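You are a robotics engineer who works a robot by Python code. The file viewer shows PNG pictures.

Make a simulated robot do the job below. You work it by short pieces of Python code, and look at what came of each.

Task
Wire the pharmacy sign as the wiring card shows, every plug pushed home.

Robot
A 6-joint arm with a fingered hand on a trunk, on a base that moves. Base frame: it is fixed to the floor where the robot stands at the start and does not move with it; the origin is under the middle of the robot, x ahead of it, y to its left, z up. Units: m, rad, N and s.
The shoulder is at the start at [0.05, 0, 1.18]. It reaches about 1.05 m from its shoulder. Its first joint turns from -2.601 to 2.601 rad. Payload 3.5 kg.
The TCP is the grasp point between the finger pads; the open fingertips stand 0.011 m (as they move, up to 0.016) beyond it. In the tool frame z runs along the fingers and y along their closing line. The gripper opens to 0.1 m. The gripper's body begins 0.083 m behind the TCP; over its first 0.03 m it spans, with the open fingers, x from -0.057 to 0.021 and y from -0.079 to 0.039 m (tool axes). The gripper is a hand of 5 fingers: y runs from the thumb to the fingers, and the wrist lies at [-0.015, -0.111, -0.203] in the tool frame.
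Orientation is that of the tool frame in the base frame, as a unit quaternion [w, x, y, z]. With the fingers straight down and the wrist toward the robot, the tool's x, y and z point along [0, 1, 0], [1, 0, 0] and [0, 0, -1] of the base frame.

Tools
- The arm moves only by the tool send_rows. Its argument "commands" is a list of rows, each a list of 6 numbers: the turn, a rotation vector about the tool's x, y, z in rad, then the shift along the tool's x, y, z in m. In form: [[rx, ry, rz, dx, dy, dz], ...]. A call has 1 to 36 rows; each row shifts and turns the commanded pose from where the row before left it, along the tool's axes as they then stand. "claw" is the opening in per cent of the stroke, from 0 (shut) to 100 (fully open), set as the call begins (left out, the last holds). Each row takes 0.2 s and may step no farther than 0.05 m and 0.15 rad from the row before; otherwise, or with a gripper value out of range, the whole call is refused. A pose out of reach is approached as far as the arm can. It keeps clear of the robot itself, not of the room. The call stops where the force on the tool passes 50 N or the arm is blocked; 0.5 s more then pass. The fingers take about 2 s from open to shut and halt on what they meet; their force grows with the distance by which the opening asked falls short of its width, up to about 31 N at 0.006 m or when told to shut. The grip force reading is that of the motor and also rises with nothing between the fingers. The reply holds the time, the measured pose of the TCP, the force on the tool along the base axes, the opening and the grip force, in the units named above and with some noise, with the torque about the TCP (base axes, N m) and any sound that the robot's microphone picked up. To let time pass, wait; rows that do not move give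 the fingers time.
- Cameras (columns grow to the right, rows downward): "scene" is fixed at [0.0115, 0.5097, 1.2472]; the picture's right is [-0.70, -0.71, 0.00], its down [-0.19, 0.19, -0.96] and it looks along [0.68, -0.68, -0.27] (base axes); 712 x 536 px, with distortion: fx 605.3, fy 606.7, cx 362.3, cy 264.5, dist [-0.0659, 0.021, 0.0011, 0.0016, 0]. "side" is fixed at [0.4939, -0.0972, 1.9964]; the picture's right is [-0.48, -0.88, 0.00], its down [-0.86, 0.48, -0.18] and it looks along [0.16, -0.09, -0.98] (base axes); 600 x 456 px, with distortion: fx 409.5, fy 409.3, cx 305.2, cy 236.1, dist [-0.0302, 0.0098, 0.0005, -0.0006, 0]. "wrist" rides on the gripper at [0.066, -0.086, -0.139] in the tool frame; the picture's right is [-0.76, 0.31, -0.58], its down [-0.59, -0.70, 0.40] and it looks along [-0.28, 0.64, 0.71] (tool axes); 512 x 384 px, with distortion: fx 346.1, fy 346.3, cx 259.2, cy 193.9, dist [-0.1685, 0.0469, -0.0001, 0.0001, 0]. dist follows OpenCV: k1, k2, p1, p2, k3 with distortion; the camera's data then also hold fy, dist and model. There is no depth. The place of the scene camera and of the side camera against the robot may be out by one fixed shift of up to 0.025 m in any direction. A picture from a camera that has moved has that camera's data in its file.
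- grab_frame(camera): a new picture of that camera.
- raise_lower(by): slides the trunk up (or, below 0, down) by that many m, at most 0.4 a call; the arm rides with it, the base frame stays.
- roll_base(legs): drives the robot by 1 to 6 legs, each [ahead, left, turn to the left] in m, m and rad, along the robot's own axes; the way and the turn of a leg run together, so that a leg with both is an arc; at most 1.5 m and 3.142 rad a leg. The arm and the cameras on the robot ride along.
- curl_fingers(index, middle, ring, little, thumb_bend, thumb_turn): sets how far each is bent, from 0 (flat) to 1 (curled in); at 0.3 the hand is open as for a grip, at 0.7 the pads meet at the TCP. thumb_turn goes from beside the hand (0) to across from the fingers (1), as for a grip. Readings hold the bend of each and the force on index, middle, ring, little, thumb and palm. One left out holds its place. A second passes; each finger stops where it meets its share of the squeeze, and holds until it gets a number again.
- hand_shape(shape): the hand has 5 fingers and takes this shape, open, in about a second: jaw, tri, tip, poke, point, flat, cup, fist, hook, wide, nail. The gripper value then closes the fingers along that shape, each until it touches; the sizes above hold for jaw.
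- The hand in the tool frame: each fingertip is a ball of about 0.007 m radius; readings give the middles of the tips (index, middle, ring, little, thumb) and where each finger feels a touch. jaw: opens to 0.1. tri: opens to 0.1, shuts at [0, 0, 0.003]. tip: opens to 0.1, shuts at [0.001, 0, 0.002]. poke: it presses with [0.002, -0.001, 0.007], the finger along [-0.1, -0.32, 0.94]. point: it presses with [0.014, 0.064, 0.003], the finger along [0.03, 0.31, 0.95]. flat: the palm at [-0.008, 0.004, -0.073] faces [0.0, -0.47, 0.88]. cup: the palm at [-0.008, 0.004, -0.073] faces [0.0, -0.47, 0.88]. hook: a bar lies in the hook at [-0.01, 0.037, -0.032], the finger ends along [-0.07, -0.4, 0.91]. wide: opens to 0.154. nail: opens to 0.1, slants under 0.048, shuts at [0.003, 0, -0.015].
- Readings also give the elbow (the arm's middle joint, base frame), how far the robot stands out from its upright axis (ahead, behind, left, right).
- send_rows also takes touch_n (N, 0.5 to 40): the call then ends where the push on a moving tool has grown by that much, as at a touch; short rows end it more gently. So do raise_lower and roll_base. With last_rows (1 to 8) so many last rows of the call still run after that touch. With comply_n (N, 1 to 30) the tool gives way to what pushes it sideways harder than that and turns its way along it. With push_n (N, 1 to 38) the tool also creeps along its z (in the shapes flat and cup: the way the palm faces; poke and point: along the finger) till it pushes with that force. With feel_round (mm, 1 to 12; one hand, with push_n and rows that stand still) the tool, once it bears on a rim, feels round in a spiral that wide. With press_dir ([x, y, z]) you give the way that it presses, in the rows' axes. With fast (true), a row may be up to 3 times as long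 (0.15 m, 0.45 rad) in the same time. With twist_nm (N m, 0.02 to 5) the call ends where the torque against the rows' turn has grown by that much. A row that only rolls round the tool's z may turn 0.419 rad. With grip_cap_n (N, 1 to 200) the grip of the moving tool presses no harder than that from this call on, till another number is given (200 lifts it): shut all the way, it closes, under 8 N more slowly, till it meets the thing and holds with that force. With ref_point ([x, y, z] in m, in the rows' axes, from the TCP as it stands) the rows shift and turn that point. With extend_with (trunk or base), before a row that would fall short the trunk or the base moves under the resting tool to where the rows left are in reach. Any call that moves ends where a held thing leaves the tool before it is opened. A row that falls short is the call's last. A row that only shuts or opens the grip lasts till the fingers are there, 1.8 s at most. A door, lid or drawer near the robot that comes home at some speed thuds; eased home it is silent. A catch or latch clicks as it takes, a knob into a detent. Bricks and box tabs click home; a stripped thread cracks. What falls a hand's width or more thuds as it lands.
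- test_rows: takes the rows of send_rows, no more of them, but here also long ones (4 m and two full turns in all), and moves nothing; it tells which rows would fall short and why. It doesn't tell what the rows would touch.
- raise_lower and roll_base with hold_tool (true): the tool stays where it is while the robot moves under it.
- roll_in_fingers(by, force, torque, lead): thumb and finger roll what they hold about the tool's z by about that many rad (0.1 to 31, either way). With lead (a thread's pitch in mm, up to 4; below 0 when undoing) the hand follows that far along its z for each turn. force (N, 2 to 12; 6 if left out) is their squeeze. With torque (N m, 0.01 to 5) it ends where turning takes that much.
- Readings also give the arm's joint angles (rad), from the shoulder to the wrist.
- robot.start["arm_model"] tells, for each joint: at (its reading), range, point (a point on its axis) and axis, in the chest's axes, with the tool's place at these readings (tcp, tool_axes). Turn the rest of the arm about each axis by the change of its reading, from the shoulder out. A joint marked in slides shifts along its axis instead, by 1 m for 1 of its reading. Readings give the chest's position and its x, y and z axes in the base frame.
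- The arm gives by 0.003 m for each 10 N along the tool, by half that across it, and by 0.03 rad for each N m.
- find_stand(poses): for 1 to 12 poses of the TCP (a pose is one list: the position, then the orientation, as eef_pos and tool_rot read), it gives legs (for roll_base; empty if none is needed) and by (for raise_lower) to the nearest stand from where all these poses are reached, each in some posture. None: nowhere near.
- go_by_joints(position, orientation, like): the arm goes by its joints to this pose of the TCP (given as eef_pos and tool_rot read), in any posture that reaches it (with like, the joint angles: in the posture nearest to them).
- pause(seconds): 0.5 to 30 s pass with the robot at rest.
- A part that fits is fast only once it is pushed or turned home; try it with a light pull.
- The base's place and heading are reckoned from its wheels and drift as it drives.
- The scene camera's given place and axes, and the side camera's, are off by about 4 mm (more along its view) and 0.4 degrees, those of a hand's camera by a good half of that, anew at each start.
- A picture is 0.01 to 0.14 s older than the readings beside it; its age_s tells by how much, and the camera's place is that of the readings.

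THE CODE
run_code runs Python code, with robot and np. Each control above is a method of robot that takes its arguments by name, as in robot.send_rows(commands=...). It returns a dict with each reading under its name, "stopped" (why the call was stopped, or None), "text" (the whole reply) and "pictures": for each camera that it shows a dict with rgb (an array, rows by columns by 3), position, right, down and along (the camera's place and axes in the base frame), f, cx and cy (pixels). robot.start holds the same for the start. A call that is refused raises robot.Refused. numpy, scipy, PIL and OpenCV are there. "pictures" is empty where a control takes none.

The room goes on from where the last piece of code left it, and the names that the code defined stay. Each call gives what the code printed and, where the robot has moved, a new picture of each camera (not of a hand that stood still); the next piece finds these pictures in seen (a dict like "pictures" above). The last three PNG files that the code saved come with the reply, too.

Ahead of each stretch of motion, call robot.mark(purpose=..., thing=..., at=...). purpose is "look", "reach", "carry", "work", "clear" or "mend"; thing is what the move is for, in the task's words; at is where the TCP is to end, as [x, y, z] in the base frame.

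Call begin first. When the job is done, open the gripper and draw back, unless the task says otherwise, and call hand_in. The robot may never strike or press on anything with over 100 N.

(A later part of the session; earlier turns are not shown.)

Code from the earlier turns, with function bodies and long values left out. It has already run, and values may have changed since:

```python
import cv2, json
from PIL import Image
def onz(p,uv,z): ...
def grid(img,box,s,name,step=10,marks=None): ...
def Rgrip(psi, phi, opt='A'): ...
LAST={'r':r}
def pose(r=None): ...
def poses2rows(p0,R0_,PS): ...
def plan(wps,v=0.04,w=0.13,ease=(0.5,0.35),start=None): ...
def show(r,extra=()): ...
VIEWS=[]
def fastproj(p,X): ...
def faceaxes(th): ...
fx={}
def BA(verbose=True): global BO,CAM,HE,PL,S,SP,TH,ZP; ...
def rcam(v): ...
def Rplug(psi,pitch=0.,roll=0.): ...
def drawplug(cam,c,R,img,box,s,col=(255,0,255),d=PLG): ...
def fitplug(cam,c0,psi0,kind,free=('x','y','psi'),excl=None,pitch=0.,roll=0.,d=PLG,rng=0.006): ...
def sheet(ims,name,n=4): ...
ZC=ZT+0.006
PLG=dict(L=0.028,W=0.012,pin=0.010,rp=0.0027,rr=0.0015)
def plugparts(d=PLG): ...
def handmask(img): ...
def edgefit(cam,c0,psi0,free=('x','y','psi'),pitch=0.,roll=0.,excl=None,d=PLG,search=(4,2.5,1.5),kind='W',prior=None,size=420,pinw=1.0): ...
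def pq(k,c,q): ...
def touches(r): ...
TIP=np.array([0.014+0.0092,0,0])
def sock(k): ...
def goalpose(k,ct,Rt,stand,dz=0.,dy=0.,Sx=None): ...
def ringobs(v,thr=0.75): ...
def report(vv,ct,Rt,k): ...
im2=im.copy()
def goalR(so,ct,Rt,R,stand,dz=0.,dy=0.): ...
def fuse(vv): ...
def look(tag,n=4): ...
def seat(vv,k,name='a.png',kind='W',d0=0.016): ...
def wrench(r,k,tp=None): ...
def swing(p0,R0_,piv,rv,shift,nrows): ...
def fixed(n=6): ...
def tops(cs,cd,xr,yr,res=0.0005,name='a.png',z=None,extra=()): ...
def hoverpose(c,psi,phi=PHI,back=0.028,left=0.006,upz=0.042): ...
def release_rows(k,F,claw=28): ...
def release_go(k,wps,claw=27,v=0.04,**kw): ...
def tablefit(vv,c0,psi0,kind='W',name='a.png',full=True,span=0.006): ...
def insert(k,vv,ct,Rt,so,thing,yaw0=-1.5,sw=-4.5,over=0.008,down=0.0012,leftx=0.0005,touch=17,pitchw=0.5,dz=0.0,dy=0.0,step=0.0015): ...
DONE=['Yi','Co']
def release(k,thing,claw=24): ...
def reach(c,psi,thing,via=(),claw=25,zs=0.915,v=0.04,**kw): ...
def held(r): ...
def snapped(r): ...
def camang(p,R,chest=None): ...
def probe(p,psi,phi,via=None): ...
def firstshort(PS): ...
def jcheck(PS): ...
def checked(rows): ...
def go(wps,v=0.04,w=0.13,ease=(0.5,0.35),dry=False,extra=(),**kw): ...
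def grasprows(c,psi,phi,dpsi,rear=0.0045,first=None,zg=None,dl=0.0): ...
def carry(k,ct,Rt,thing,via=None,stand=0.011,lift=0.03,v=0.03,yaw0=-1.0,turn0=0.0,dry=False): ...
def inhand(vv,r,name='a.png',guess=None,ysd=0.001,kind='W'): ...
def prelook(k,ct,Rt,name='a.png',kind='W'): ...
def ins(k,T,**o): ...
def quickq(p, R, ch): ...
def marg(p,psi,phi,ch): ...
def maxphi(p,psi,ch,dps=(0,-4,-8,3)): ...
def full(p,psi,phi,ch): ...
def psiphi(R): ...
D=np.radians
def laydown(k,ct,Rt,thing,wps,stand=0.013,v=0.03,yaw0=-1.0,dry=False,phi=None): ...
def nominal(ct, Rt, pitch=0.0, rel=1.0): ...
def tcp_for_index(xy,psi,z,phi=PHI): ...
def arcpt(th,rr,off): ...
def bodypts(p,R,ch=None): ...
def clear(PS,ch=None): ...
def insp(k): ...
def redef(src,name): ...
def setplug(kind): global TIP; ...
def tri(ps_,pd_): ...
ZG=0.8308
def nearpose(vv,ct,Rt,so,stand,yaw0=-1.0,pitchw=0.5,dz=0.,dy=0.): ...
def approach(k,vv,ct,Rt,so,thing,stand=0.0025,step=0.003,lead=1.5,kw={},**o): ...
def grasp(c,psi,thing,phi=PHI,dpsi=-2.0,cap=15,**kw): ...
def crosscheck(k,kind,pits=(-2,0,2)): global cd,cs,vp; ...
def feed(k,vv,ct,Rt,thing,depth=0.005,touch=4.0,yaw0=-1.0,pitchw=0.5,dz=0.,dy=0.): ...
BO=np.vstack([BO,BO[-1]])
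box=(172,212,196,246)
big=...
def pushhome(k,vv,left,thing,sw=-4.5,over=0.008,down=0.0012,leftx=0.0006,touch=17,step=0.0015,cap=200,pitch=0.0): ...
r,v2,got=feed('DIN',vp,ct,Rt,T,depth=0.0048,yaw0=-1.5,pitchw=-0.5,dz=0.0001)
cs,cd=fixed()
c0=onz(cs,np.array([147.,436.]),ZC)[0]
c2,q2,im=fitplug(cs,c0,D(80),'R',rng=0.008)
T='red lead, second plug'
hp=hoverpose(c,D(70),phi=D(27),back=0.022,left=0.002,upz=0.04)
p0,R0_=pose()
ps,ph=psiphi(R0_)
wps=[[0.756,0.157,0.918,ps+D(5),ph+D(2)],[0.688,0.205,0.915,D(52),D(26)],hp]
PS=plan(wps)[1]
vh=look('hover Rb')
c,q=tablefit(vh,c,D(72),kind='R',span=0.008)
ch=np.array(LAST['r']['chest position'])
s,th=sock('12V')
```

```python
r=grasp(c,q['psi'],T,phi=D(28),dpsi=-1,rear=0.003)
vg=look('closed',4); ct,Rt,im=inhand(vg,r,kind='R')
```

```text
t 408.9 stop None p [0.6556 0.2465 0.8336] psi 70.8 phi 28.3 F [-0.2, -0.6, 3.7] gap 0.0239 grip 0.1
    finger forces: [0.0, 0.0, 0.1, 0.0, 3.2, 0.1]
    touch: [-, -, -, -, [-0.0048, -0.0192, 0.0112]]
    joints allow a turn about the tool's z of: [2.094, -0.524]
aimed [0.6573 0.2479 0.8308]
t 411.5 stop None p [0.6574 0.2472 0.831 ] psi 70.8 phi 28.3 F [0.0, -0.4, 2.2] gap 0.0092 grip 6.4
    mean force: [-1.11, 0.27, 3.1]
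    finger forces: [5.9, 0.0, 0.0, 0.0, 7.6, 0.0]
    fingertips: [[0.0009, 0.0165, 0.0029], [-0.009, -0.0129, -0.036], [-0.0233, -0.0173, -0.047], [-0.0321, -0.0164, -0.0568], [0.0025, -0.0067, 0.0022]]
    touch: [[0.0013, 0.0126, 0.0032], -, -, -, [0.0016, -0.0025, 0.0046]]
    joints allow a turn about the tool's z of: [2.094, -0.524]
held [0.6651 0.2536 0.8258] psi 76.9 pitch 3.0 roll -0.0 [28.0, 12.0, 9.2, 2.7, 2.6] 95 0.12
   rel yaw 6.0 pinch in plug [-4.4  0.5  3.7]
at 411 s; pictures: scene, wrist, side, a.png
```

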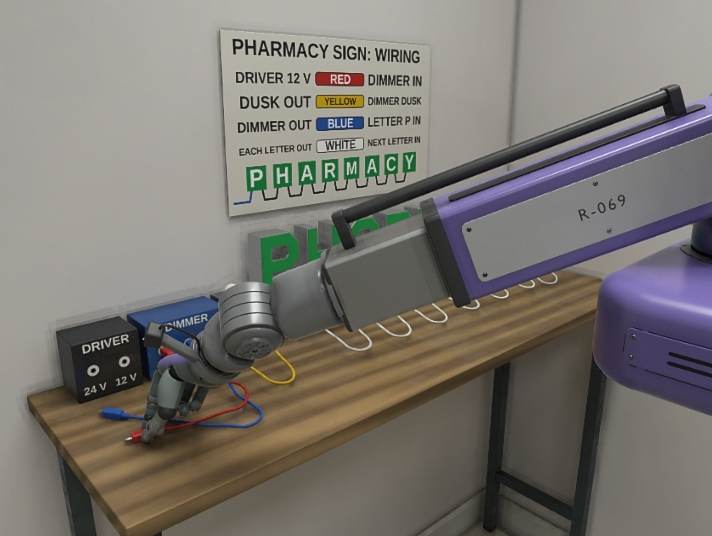

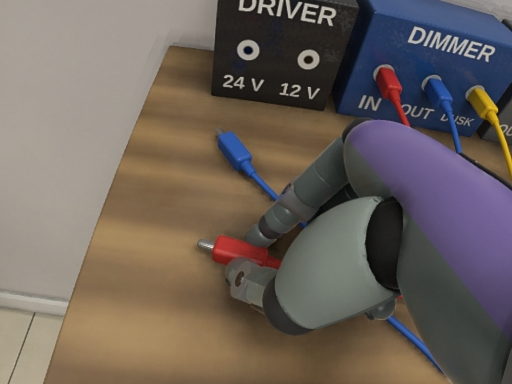

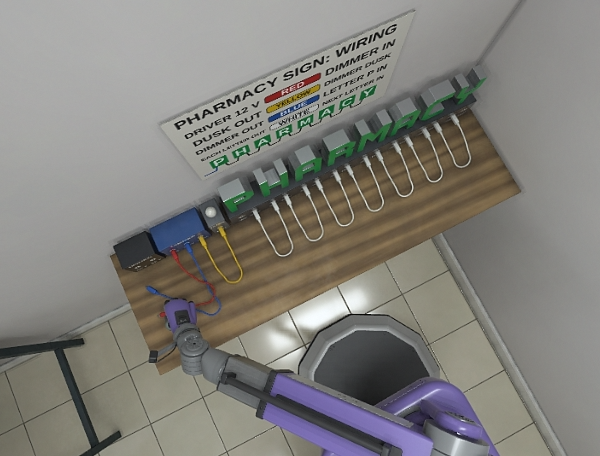

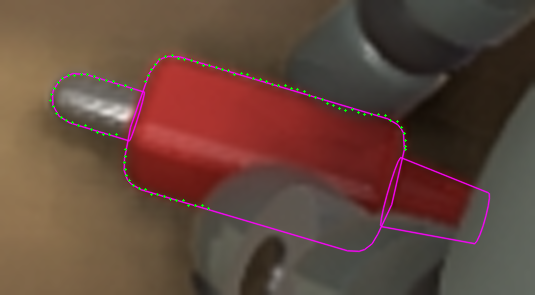

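```python
ctn,Rtn=nominal(ct,Rt,rel=1,pitch=0)
so=sock('12V'); pg,psg,phg=goalpose('12V',ctn,Rtn,0.011); p0,R0_=pose(); ps,ph=psiphi(R0_); phg=D(26.5); psg+=D(-1)
pg=goalR(so,ctn,Rtn,Rgrip(psg,phg),0.011); n,u,w=faceaxes(so[1])
wps=[[*(p0+[0.002,0.006,0.048]),ps-D(3),ph],[0.705,0.325,0.905,D(48),ph],[*(pg-n*0.025+w*0.010-u*0.02),psg+D(8),phg],[*pg,psg,phg]]
PS=plan(wps)[1]; print(pg,clear(PS),jcheck(PS)); assert jcheck(PS)[0][0]>0
robot.mark(purpose='carry',thing=T,at=[float(a) for a in pg])
r=go(wps,v=0.03,w=0.12,ease=(0.25,0.25),extra=('fingertips','finger forces','touch'),claw=0,grip_cap_n=17)
vp,ct,Rt,so=prelook('12V',ctn,Rtn,kind='R'); cc=crosscheck('12V','R',pits=(-1,1,3))
```

```text
[0.7669 0.2135 0.8712] (0.0407, 'hand', 11) ((0.24, 2, array([0.767, 0.214, 0.871])), array([-0.75,  1.35,  0.  ,  0.28, -0.74, -1.61,  2.62]), 0.14)
t 414.8 stop None p [0.7663 0.2136 0.8691] psi -4.3 phi 26.2 F [0.5, 0.4, -0.7] gap 0.0078 grip 7.8
    finger forces: [7.4, 0.0, 0.1, 0.1, 7.3, 0.0]
    fingertips: [[0.0009, 0.0165, 0.0029], [-0.0081, -0.0168, -0.0475], [-0.0229, -0.0183, -0.0545], [-0.0324, -0.0167, -0.0623], [0.0025, -0.0067, 0.0022]]
    touch: [[0.001, 0.0125, 0.0034], -, -, -, [0.0019, 0.0007, 0.0026]]
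    joints allow a turn about the tool's z of: [0.524, -2.094]
held [0.7743 0.2075 0.8621] psi -3.4 pitch -1.7 roll -1.5 [28.0, 12.0, 9.2, 2.7, 2.6] 94 0.14
   rel yaw 1.0 pinch in plug [-5.2 -0.1  4.7]
socket seen - model [-0.6  0.4  0. ]
tip - socket: ahead -9.8 left -4.3 up -3.6 mm; axis yaw -1.2 pitch -1.7
-1 yaw -0.7 roll -2.4 tip [-9.9 -4.1 -3.4] 94 0.141 [0.7742 0.2075 0.862 ]
1 yaw 0.6 roll -2.6 tip [-9.9 -3.7 -2.7] 96 0.131 [0.7742 0.2074 0.8619]
3 yaw 1.8 roll -2.3 tip [-9.9 -3.2 -1.9] 96 0.135 [0.7742 0.2074 0.8619]
at 415 s; pictures: scene, wrist, side, a.png, c.png
```

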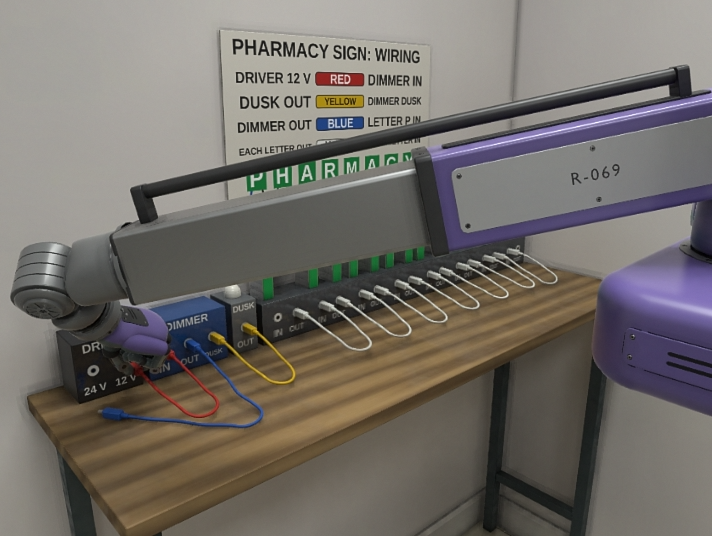

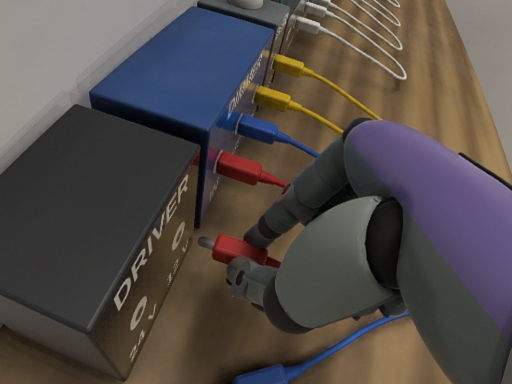

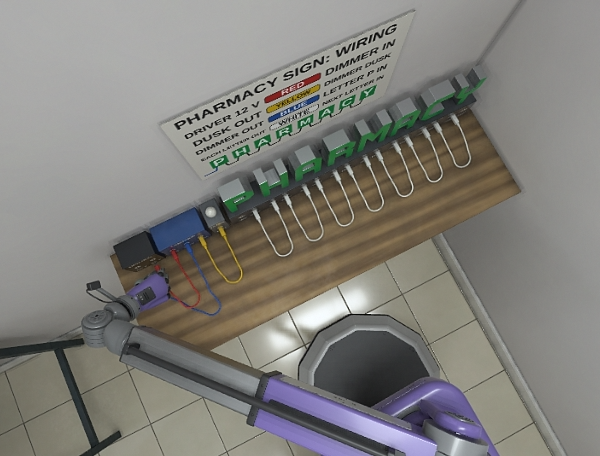

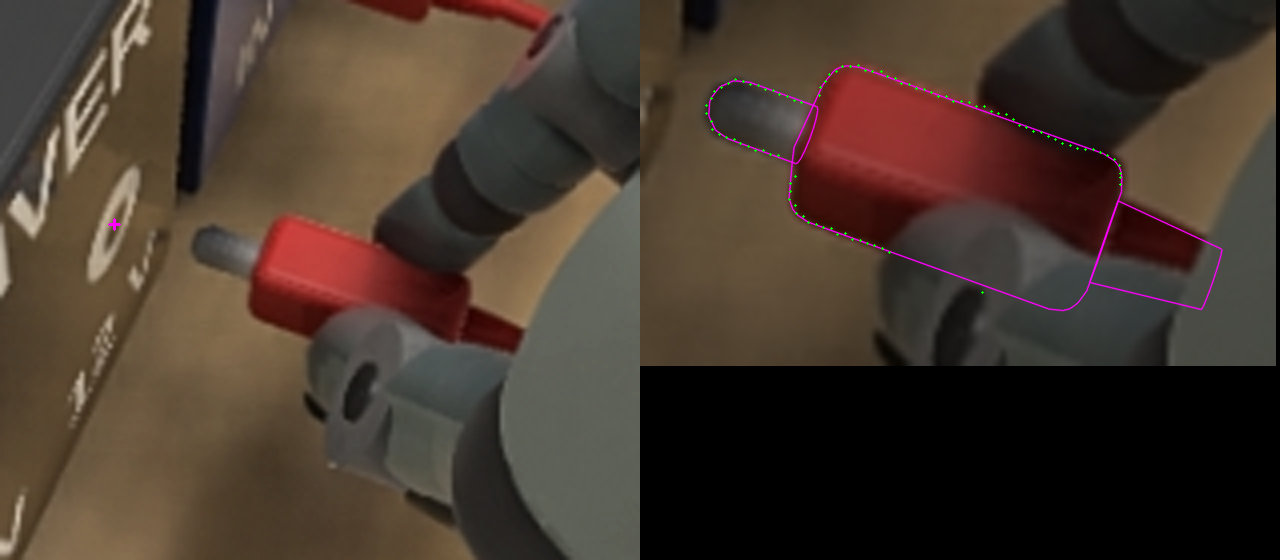

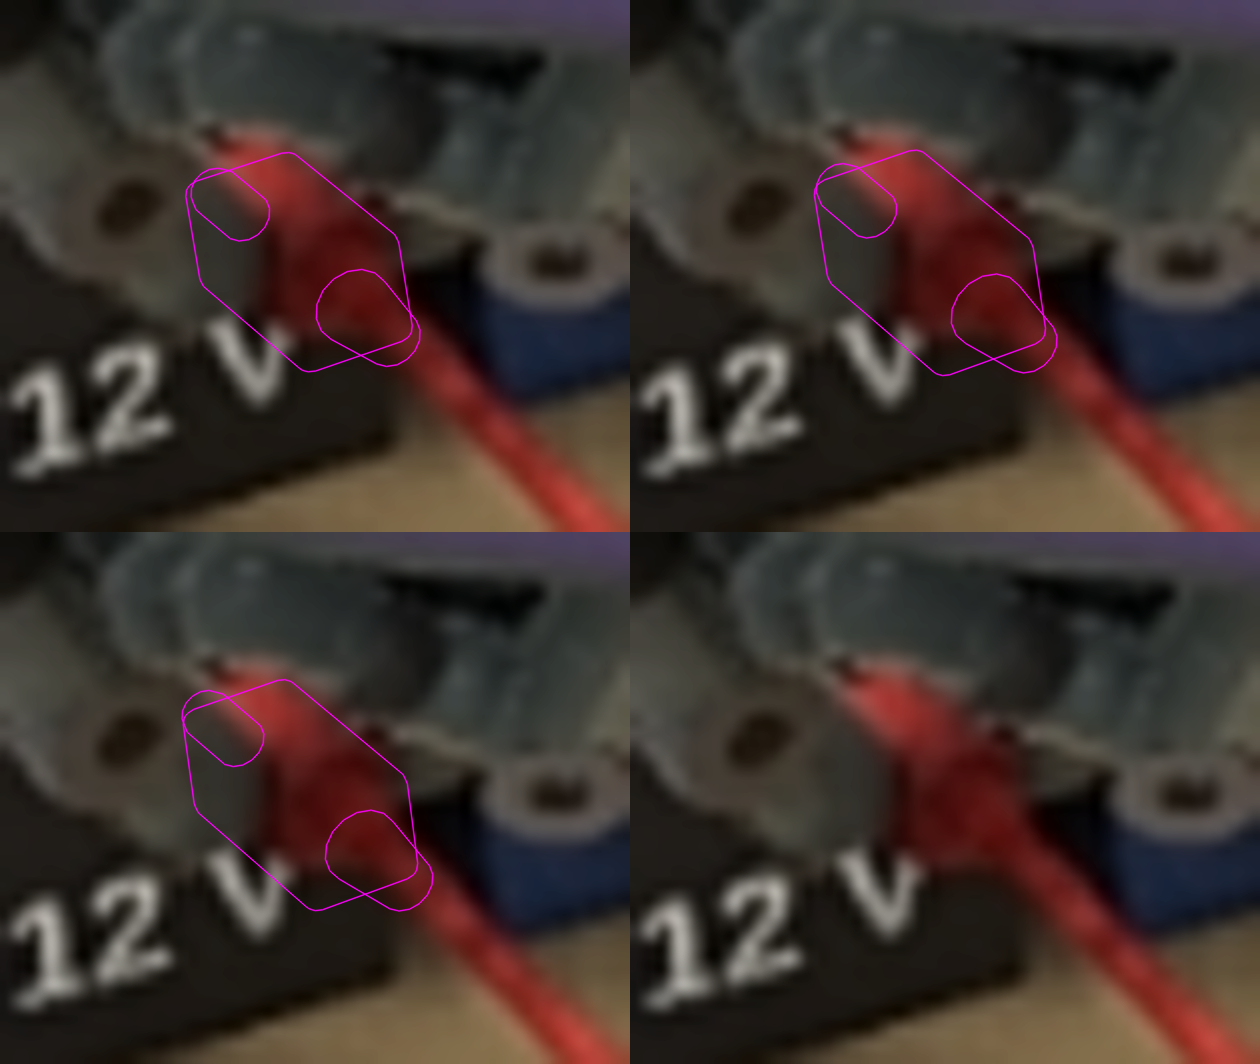

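```python
def slide(k,ct,Rt,dzs=(1,2,3)):
    p,R=vp['pose']; cam=rcam(vp); c0=p+R@ct; ray=np.array(cam['position'])-c0; ray/=ray[2]; uv=fastproj(cs,c0[None])[0].astype(int); box=np.array([uv[0]-20,uv[1]-18,uv[0]+25,uv[1]+20]); ims=[]; out={}
    for dz in tuple(dzs)+(None,):
        im=np.clip(cv2.resize(cs['rgb'][box[1]:box[3],box[0]:box[2]],None,fx=14,fy=14,interpolation=cv2.INTER_CUBIC)*1.7,0,255).astype(np.uint8)
        if dz is not None: c1=c0+ray*dz*0.001; drawplug(cs,c1,R@Rt,im,box,14,col=(0,255,255)); out[dz]=(R.T@(c1-p),Rt)
        ims.append(im)
    sheet(ims,'c.png',2); print(ray); return out
sl=slide('12V',*cc[1])
print(vp['pose'][0],{k:((onz(rcam(vp),vp['rings'][k],sock(k)[0][2])[0]-sock(k)[0])*1000).round(1) for k in vp['rings']},sock('12V'),fastproj(cs,sock('12V')[0][None]),fx.get('12V'),fastproj(cs,sock('24V')[0][None]),fx.get('24V'))
grid(cs['rgb'],(80,350,150,400),10,'b.png')
```

```text
[-0.0136  0.5794  1.    ]
[0.767  0.214  0.8687] {'24V': array([-0.5,  0.2,  0. ]), '12V': array([-0.6,  0.4,  0. ])} (array([0.808 , 0.2096, 0.865 ]), np.float64(-0.0397479494114954)) [[123.9337 361.1383]] [123.9564 361.1375] [[ 92.7383 370.1032]] [ 92.812  370.0863]
at 415 s; pictures: c.png, b.png
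```

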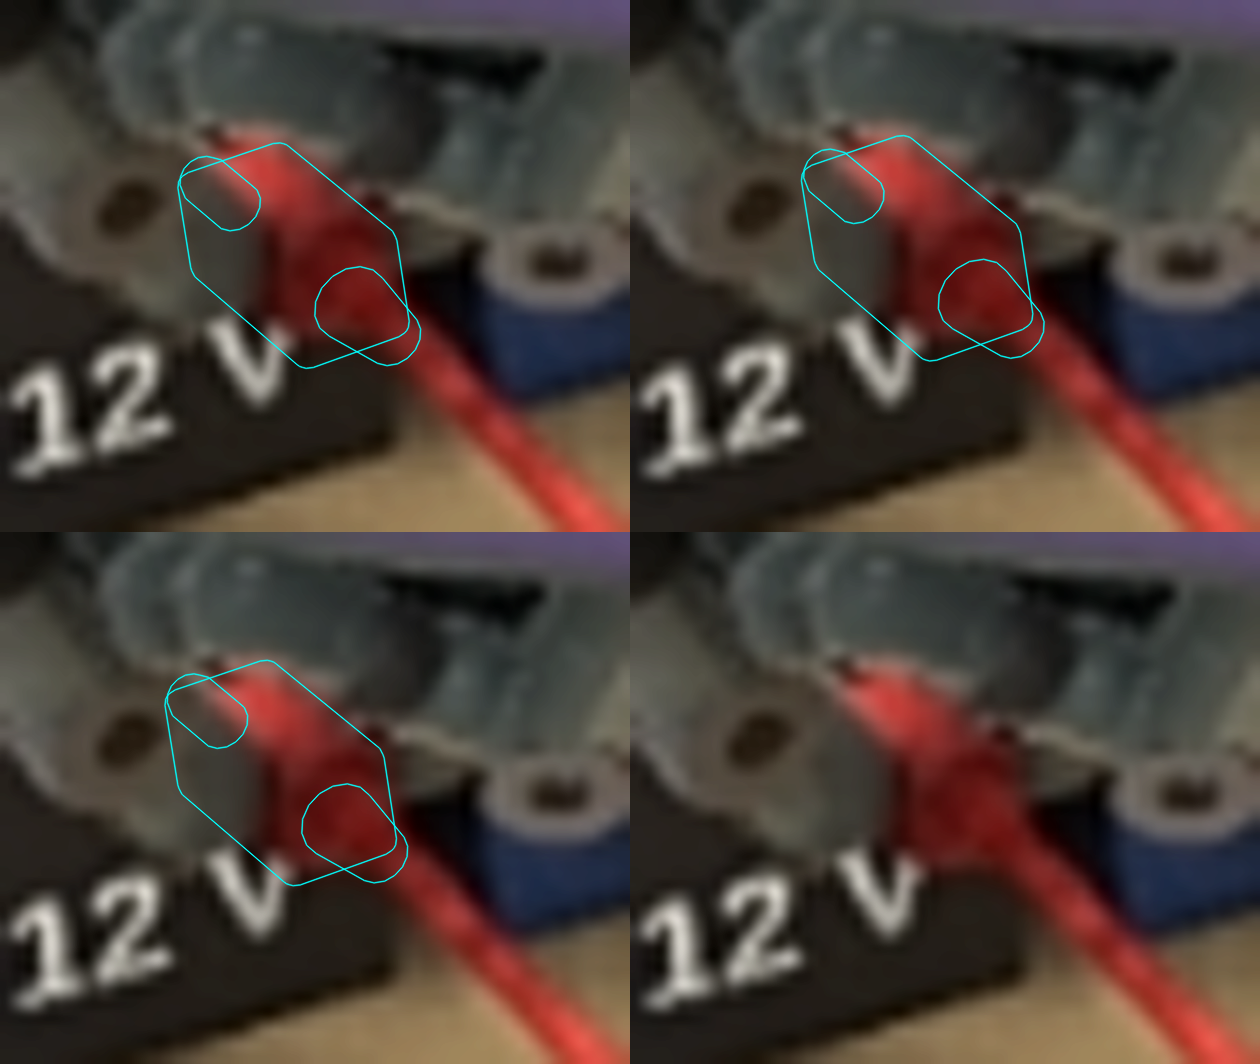

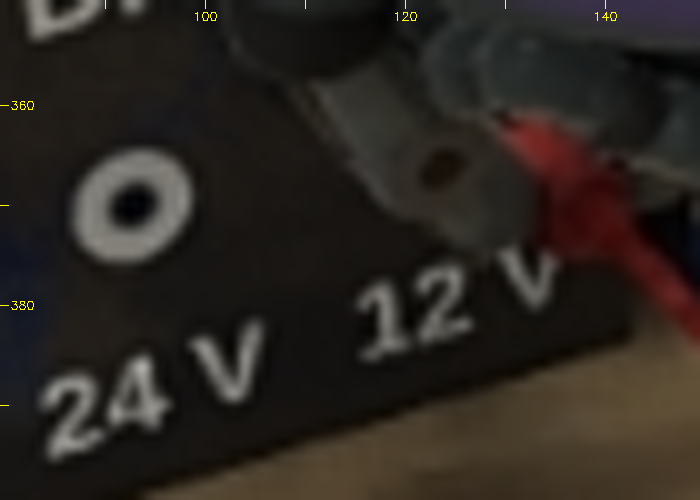

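```python
ct=0.5*(sl[1][0]+sl[2][0]); Rt=sl[1][1]
r,v2,got=feed('12V',vp,ct,Rt,T,depth=0.0048,yaw0=-2.0,pitchw=0.0)
if got>0.0023 and abs(r['ft_force'][0])<4.5 and np.hypot(*r['ft_force'][1:])<2: r=pushhome('12V',v2,PLG['pin']-got,T,sw=-6,over=0.0072,pitch=1.0,leftx=0.0009)
else: grid(v2['rgb'],(170,200,290,300),6,'b.png')
print(DONE)
```

```text
socket seen - model [-0.6  0.4  0. ]
tip - socket: ahead -9.9 left -2.8 up -1.2 mm; axis yaw 0.6 pitch 1.0
t 417.2 stop None p [0.7811 0.2186 0.8713] psi -7.0 phi 26.2 F [-2.8, 1.2, 1.1] gap 0.0104 grip 17.3
    finger forces: [12.2, 0.0, 0.0, 0.0, 12.8, 0.0]
    fingertips: [[0.0002, 0.0169, 0.0029], [-0.0076, -0.0164, -0.0488], [-0.0229, -0.0183, -0.0545], [-0.0324, -0.0167, -0.0623], [0.0024, -0.0047, 0.003]]
    touch: [[0.0001, 0.012, 0.0029], -, -, -, [0.0021, -0.0009, 0.002]]
    joints allow a turn about the tool's z of: [0.349, -2.094]
depth 4.1 F [-2.8, 1.2, 1.1]
t 419.3 stop None p [0.7898 0.2214 0.8717] psi -13.3 phi 26.7 F [-12.1, 1.2, 1.5] gap 0.0084 grip 30.4
    finger forces: [29.0, 0.0, 0.0, 0.0, 27.1, 0.0]
    fingertips: [[0.0002, 0.0169, 0.0029], [-0.0081, -0.0146, -0.0489], [-0.0229, -0.0183, -0.0545], [-0.0324, -0.0167, -0.0623], [-0.001, -0.0021, 0.0012]]
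    touch: [[0.0005, 0.0138, 0.003], -, -, -, [-0.0003, 0.0019, 0.0008]]
    joints allow a turn about the tool's z of: [0.0, -2.269]
on tool: F(n,left,up) [-12.1   0.7   1.5] M at mouth [ 0.002 -0.054  0.001]
['Yi', 'Co', 'Ci', 'A2o', 'A2i', 'Mo', 'Mi', 'Ro', 'Ri', 'A1o', 'A1i', 'Ho', 'KOUT', 'DDUSK', 'Hi', 'Po', 'DOUT', 'DIN']
at 420 s; pictures: scene, wrist, side, b.png
```

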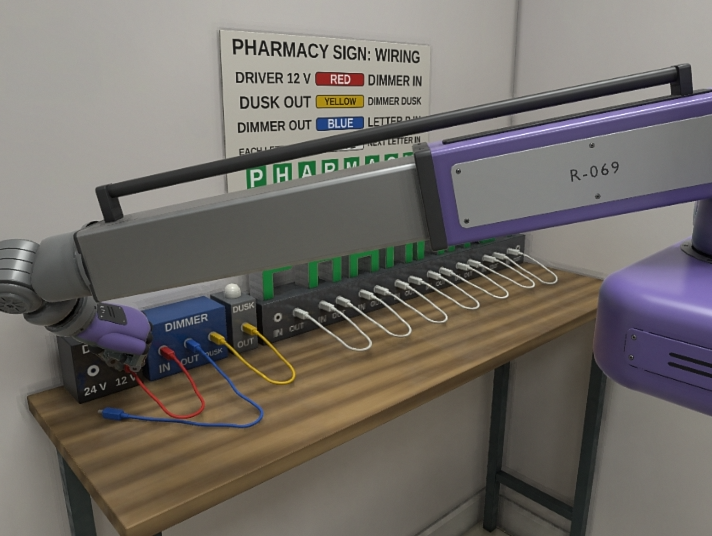

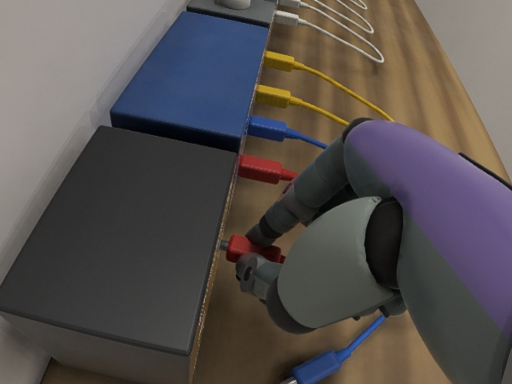

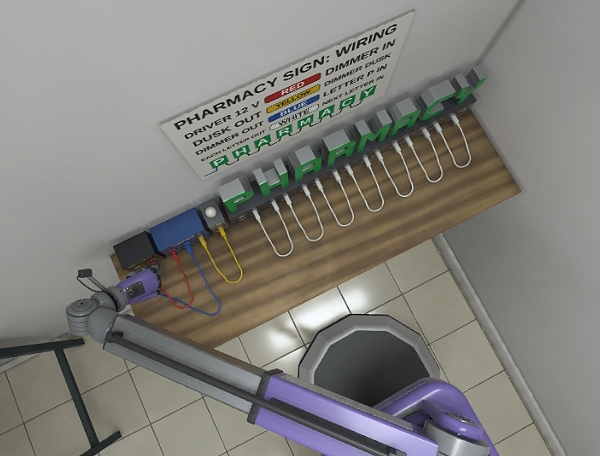

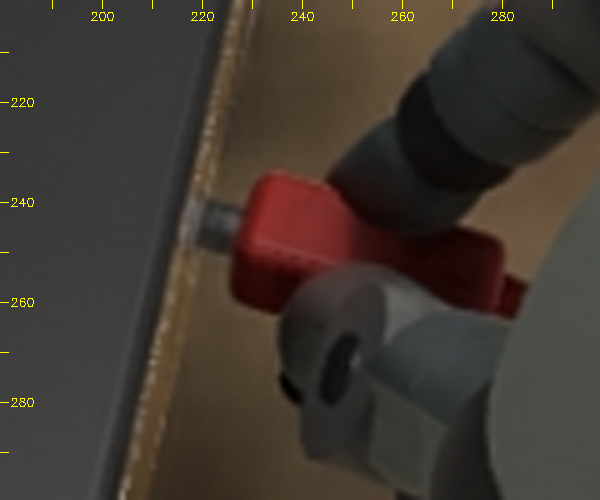

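```python
print(LAST['r']['joint angles'],[j['range'] for j in robot.start['arm_model']['joints']] if 'joints' in robot.start['arm_model'] else robot.start['arm_model'].keys())
vv=VIEWS[-1]; cam=rcam(vv); ex=handmask(vv['rgb']); s,th=sock('12V'); s=s+[-0.0006,0.0004,0]; n,u,w=faceaxes(th); best=None
for y0 in (-2,3):
  for p0_ in (-5,0):
    c0=s-Rplug(th+D(y0),D(p0_))[:,0]*0.0185
    c1,q1,im=edgefit(cam,c0,th+D(y0),pitch=D(p0_),free=('x','y','psi'),excl=ex,search=(4,2.5),pinw=0.0,kind='R')
    c1,q1,im=edgefit(cam,c1,q1['psi'],pitch=D(p0_),free=('x','y','z','psi','pitch','roll'),excl=ex,search=(3,2,1.5),pinw=0.0,kind='R',size=600,prior=lambda c,R,q:np.array([(c[2]+R[2,0]*0.019-s[2])/0.0005,q['roll']/0.2]))
    d=c1+q1['R']@TIP-s; print((np.array([d@n,-d@u,d[2]])*1000).round(1),'yaw %.1f pitch %.1f'%(np.degrees(q1['psi']-th),np.degrees(q1['pitch'])),q1['n'],round(q1['err'],2))
    if best is None or q1['n']/(q1['err']+.15)>best[0]: best=(q1['n']/(q1['err']+.15),im)
Image.fromarray(best[1]).save('a.png')
p0,R0_=vv['pose']
PS=swing(p0,R0_,s,w*D(-1)+u*D(3.5),n*0.0015-w*0.0005,3); p1,R1=PS[-1]; PS+=[(p1+n*0.0011*i,R1) for i in (1,2,3,4)]
print(np.degrees(psiphi(R1)),(p1-p0)*1000,jcheck(PS),clear(PS),robot.test_rows(commands=poses2rows(p0,R0_,PS))['text'].split('\n')[0])
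```

```text
[-0.735, 1.361, 0.0, 0.33, -0.702, -1.705, 2.719] dict_keys(['at', 'range', 'point', 'axis', 'slides', 'tcp', 'tool_axes'])
[ 5.2 -0.4 -0.3] yaw -8.7 pitch -3.3 78 0.09
[ 5.1 -0.5 -0.3] yaw -9.1 pitch -4.0 79 0.12
[ 3.8  2.9 -1.1] yaw 0.8 pitch -15.9 46 0.17
[ 5.  -0.5 -0.5] yaw -10.3 pitch -6.2 80 0.1
[-14.1714  30.1269] [ 1.354   0.2465 -1.5505] ((0.004, 2, array([0.796, 0.222, 0.87 ])), array([-0.74,  1.35,  0.  ,  0.33, -0.73, -1.69,  2.77]), 0.02) (0.0061, 'hand', 6) every row is in reach
at 420 s; pictures: scene, wrist, side, a.png
```

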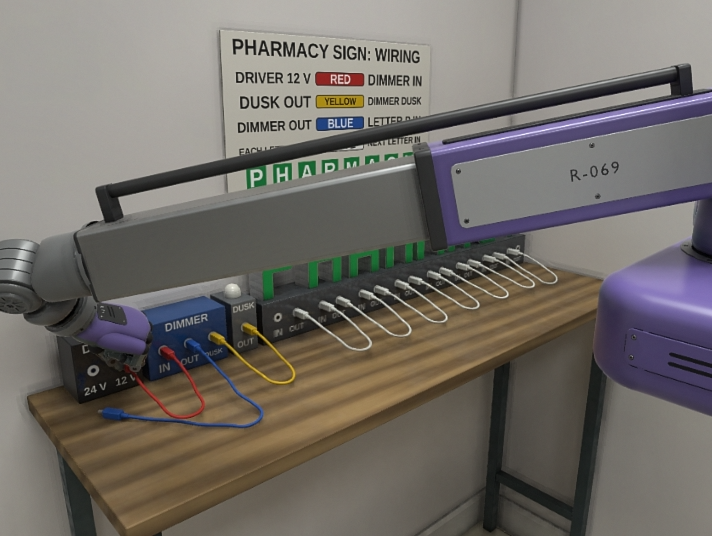

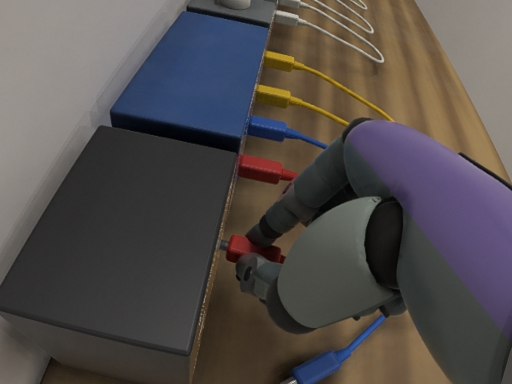

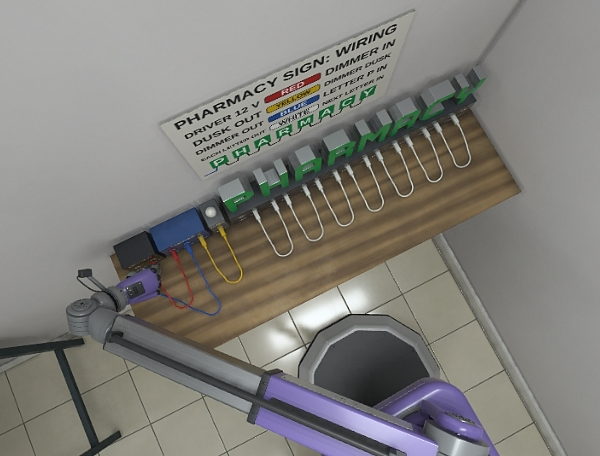

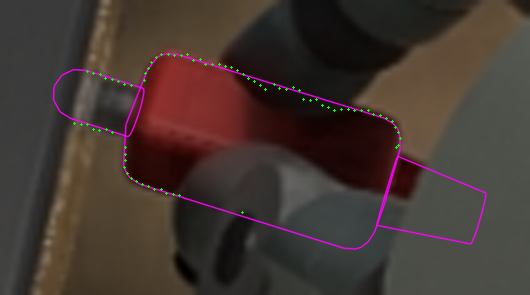

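```python
PS=swing(p0,R0_,s,w*D(1.5)+u*D(3.0),n*0.001-w*0.0006,3); p1,R1=PS[-1]; PS+=[(p1+n*0.0011*i,R1) for i in (1,2,3,4)]
print(np.degrees(psiphi(R1)),(p1-p0)*1000,jcheck(PS),clear(PS))
robot.mark(purpose='mend',thing=T,at=[float(a) for a in PS[-1][0]])
r=show(robot.send_rows(commands=poses2rows(p0,R0_,PS),touch_n=8),('fingertips','finger forces','touch')); wrench(r,'12V')
if snapped(r): DONE.append('12V')
vs_=look('in 12V'); grid(vs_['rgb'],(180,200,300,300),5,'b.png')
```

```text
[-11.6768  29.6483] [ 0.3799 -0.4715 -1.512 ] ((0.024, 2, array([0.791, 0.222, 0.871])), array([-0.74,  1.35,  0.  ,  0.32, -0.74, -1.66,  2.74]), 0.01) (0.0088, 'hand', 6)
t 421.2 stop None p [0.7936 0.2212 0.8701] psi -11.7 phi 29.8 F [-12.4, 1.1, 1.5] gap 0.0074 grip 30.6
    finger forces: [28.2, 0.0, 0.0, 0.0, 27.8, 0.0]
    fingertips: [[0.001, 0.0157, 0.0029], [-0.0081, -0.0146, -0.0489], [-0.0229, -0.0183, -0.0545], [-0.0324, -0.0167, -0.0623], [-0.0007, -0.0023, 0.0008]]
    touch: [[0.0004, 0.0151, 0.0012], -, -, -, [-0.0003, 0.0042, 0.001]]
    joints allow a turn about the tool's z of: [0.175, -2.269]
on tool: F(n,left,up) [-12.4   0.6   1.5] M at mouth [ 0.033 -0.02   0.078]
at 421 s; pictures: scene, wrist, side, b.png
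```

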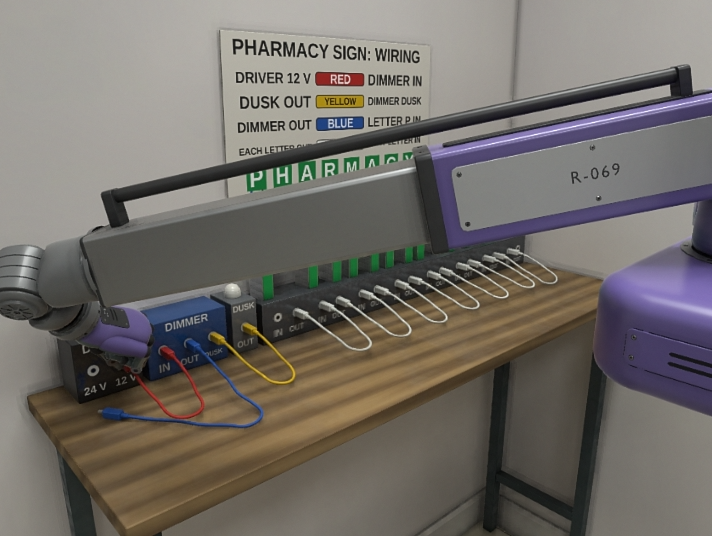

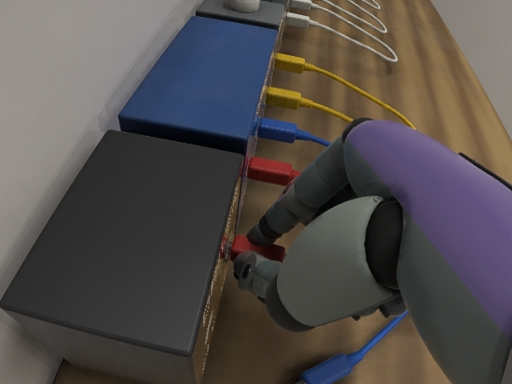

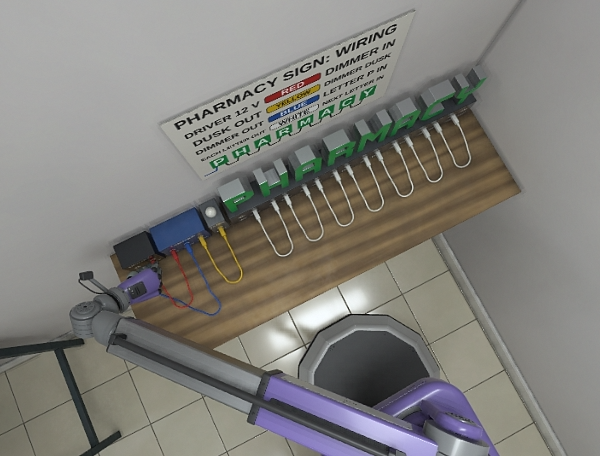

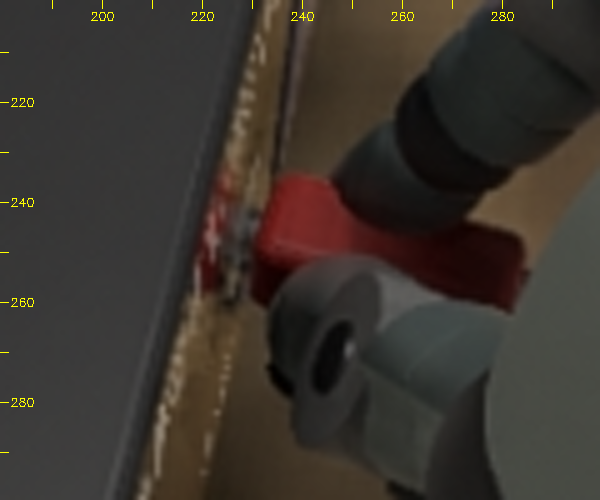

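```python
def meanwrench(k,N=12):
    rs=[robot.grab_frame(camera='wrist') for _ in range(N)]
    F=np.mean([a['ft_force'] for a in rs],0); M=np.mean([a['torque'] for a in rs],0); P=np.mean([a['eef_pos'] for a in rs],0)
    print('t',rs[-1].get('time'),'sd',np.std([a['torque'] for a in rs],0).round(3)); return wrench({'eef_pos':P,'ft_force':F,'torque':M},k)
meanwrench('12V')
vv=look('in 12V',8); cam=rcam(vv); s,th=sock('12V'); s=s+[-0.0006,0.0004,0]
big=np.ascontiguousarray(np.clip(cv2.resize(vv['rgb'][150:275,205:310],None,fx=8,fy=8,interpolation=cv2.INTER_CUBIC)*1.9,0,255).astype(np.uint8)); box=np.array([205,150,310,275])
im2=big.copy(); drawplug(cam,s-n*0.014,Rplug(th),im2,box,8,col=(0,255,255)); drawplug(cam,sock('DIN')[0]+[-0.0006,0.0004,0]-n*0.014,Rplug(th),im2,box,8,col=(0,255,255))
Image.fromarray(np.hstack([big,im2])).save('a.png')
```

```text
Traceback (most recent call last):
  File "code155", line 5, in <module>
    meanwrench('12V')
    ~~~~~~~~~~^^^^^^^
  File "code155", line 3, in meanwrench
    F=np.mean([a['ft_force'] for a in rs],0); M=np.mean([a['torque'] for a in rs],0); P=np.mean([a['eef_pos'] for a in rs],0)
               ~^^^^^^^^^^^^
KeyError: 'ft_force'
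at 421 s; pictures: none, as the robot has not moved
```

```python
vv=look('in 12V',8); cam=rcam(vv); s,th=sock('12V'); s=s+[-0.0006,0.0004,0]
big=np.ascontiguousarray(np.clip(cv2.resize(vv['rgb'][150:275,205:310],None,fx=7,fy=7,interpolation=cv2.INTER_CUBIC)*1.9,0,255).astype(np.uint8)); box=np.array([205,150,310,275])
im2=big.copy(); drawplug(cam,s-n*0.014,Rplug(th),im2,box,7,col=(0,255,255)); drawplug(cam,sock('DIN')[0]+[-0.0006,0.0004,0]-n*0.014,Rplug(th),im2,box,7,col=(0,255,255))
Image.fromarray(np.hstack([big,im2])).save('a.png'); print(LAST['r']['text'])
```

```text
clock: 421.2
eef_pos: [0.7936, 0.2212, 0.8701]
tool_rot: [0.023, 0.961, -0.099, 0.256]
ft_force: [-12.4, 1.1, 1.5]
torque: [0.02, 0.02, -0.05]
finger_gap: 0.0074
grasp_force: 30.6
shape: tip
bend: [0.63, 1.0, 1.0, 1.0, 0.74, 1.0]
finger forces: [28.2, 0.0, 0.0, 0.0, 27.8, 0.0]
fingertips: [[0.001, 0.0157, 0.0029], [-0.0081, -0.0146, -0.0489], [-0.0229, -0.0183, -0.0545], [-0.0324, -0.0167, -0.0623], [-0.0007, -0.0023, 0.0008]]
touch: [[0.0004, 0.0151, 0.0012], -, -, -, [-0.0003, 0.0042, 0.001]]
joint angles: [-0.738, 1.354, 0.0, 0.323, -0.74, -1.662, 2.737]
elbow: [0.6316, 0.2847, 1.0611]
joints allow a turn about the tool's z of: [0.175, -2.269]
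trunk travel left (down, up): [-0.709, 0.001]
robot x, y, heading: [0.0748, -0.1781, -0.007]
stands out: [0.739, 0.341, 0.593, 0.314]
chest position: [0.0739, -0.1738, 1.2131]
chest axes: [[1.0, -0.0042, 0.0004], [0.0042, 1.0, -0.0019], [-0.0004, 0.0019, 1.0]]
at 421 s; pictures: a.png
```

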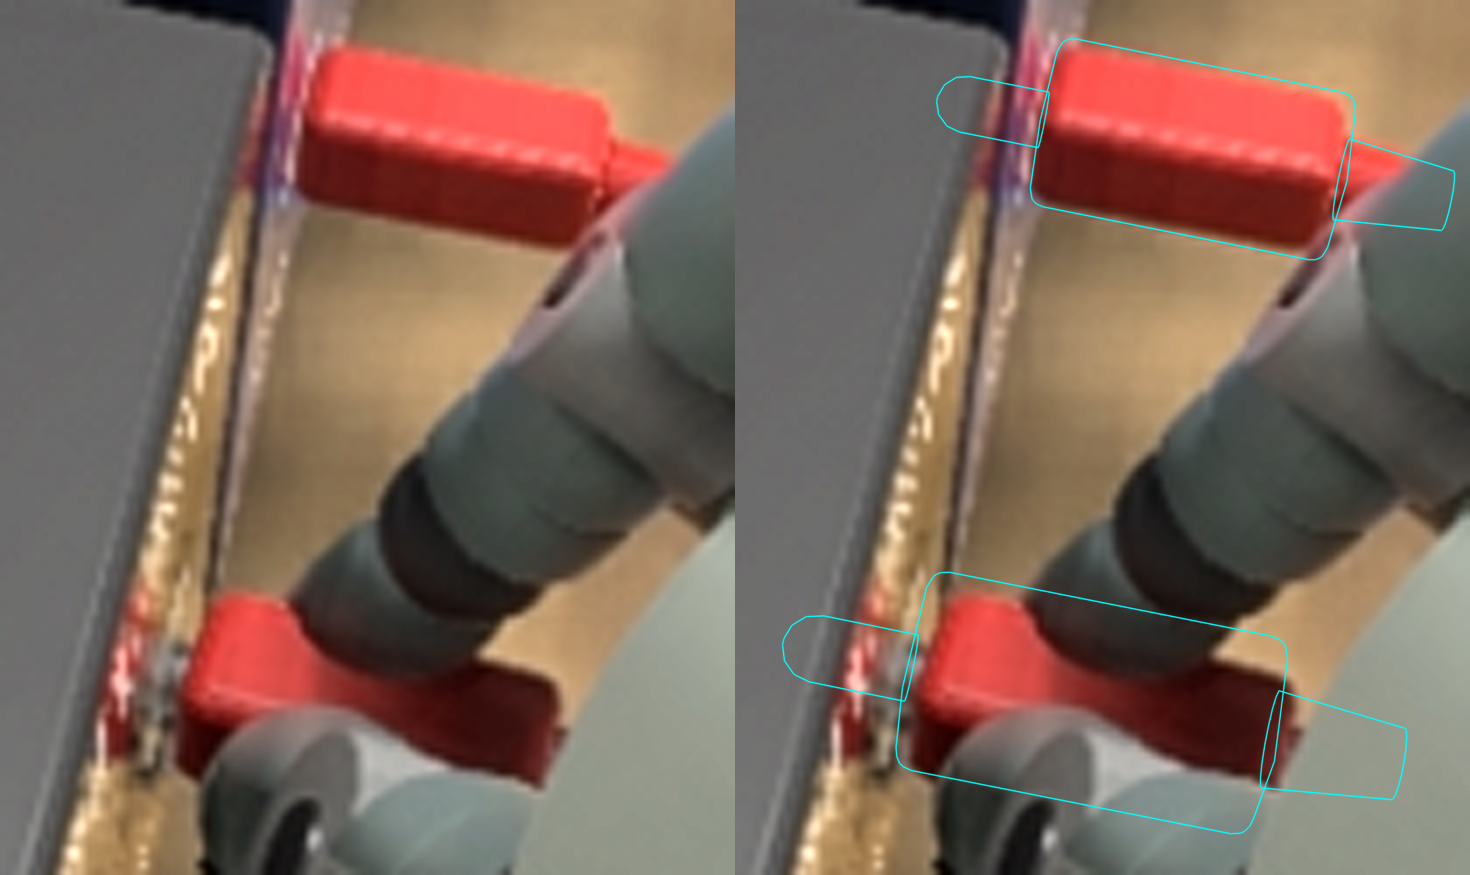

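```python
p0,R0_=vv['pose']
PS=swing(p0,R0_,s,w*D(3.0),n*0.0015+u*0.0009,3); p1,R1=PS[-1]; PS+=[(p1+n*0.001*i,R1) for i in (1,2,3)]
print(np.degrees(psiphi(R1)),(p1-p0)*1000,jcheck(PS),clear(PS))
robot.mark(purpose='mend',thing=T,at=[float(a) for a in PS[-1][0]])
r=show(robot.send_rows(commands=poses2rows(p0,R0_,PS),touch_n=8),('fingertips','finger forces','touch')); wrench(r,'12V')
if snapped(r): DONE.append('12V')
vs_=look('in 12V'); grid(vs_['rgb'],(190,200,310,300),6,'b.png')
```

```text
[-8.6766 29.6992] [ 0.8871 -1.6241  0.    ] ((0.055, 2, array([0.795, 0.221, 0.87 ])), array([-0.74,  1.35,  0.  ,  0.32, -0.76, -1.62,  2.7 ]), 0.01) (0.008, 'hand', 5)
t 422.9 stop None p [0.7977 0.218  0.8696] psi -8.9 phi 30.0 F [-14.3, 0.7, 0.6] gap 0.0099 grip 31.1
    finger forces: [27.7, 0.1, 0.1, 0.1, 28.5, 0.0]
    fingertips: [[0.0003, 0.0165, 0.0021], [-0.0081, -0.0146, -0.0489], [-0.0229, -0.0183, -0.0545], [-0.0324, -0.0167, -0.0623], [-0.0029, -0.001, -0.0008]]
    touch: [[-0.0002, 0.015, 0.0026], -, -, -, [-0.0019, 0.0025, 0.0003]]
    joints allow a turn about the tool's z of: [0.349, -2.269]
    heard: snap
on tool: F(n,left,up) [-14.3   0.1   0.6] M at mouth [ 0.003 -0.03  -0.097]
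at 423 s; pictures: scene, wrist, side, b.png
```

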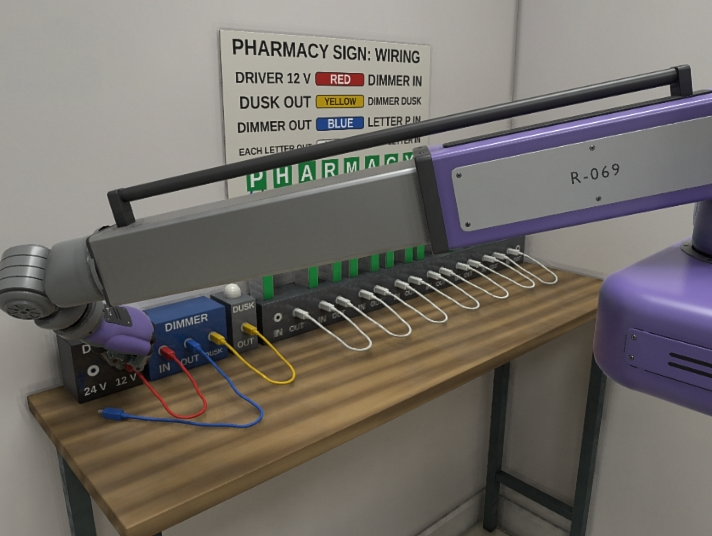

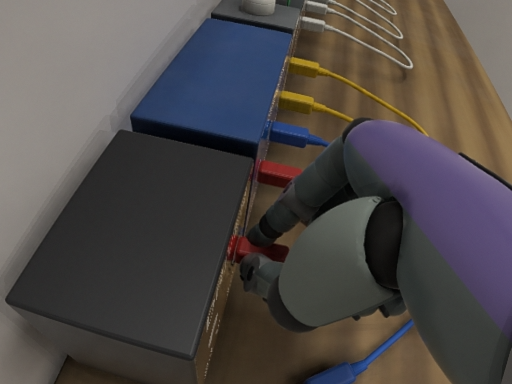

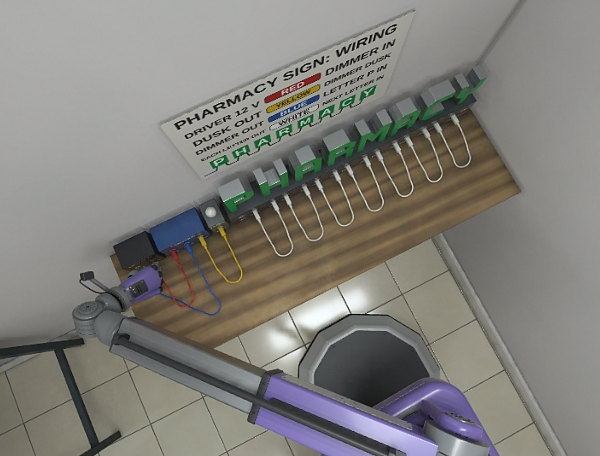

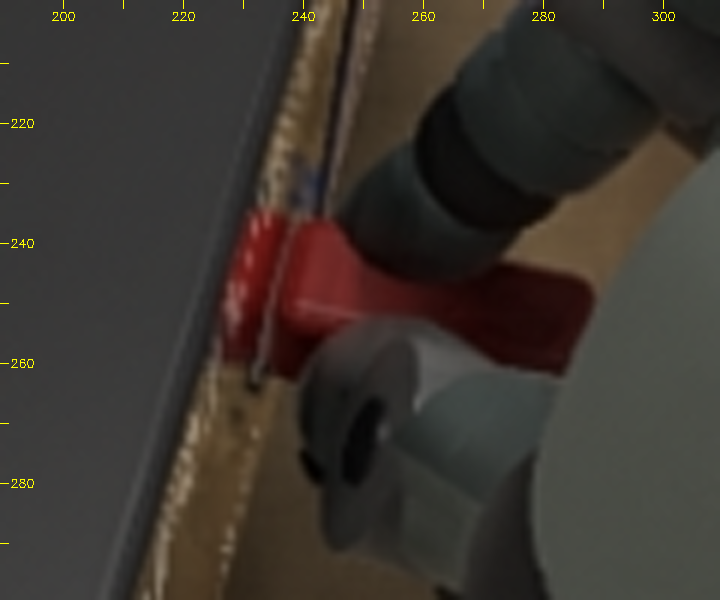

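```python
r=release('12V',T,claw=23); print(DONE,len(DONE))
cs,cd=fixed(); tops(cs,cd,(0.54,0.81),(0.33,-0.12))
c0=onz(cs,np.array([112.,413.5]),ZC)[0]; c2,q2,im=fitplug(cs,c0,D(33),'B',rng=0.008); print(c2,np.degrees(q2['psi']))
```

```text
t 424.6 stop None p [0.7897 0.2126 0.8844] psi -8.8 phi 30.0 F [-0.6, -0.3, 0.2] gap 0.0249 grip 0.1
    finger forces: [0.1, 0.1, 0.0, 0.0, 0.0, 0.1]
    joints allow a turn about the tool's z of: [0.349, -2.269]
['Yi', 'Co', 'Ci', 'A2o', 'A2i', 'Mo', 'Mi', 'Ro', 'Ri', 'A1o', 'A1i', 'Ho', 'KOUT', 'DDUSK', 'Hi', 'Po', 'DOUT', 'DIN', '12V'] 19
[0.7423 0.2588 0.8268] 34.40486451500387
at 425 s; pictures: scene, wrist, side, a.png
```

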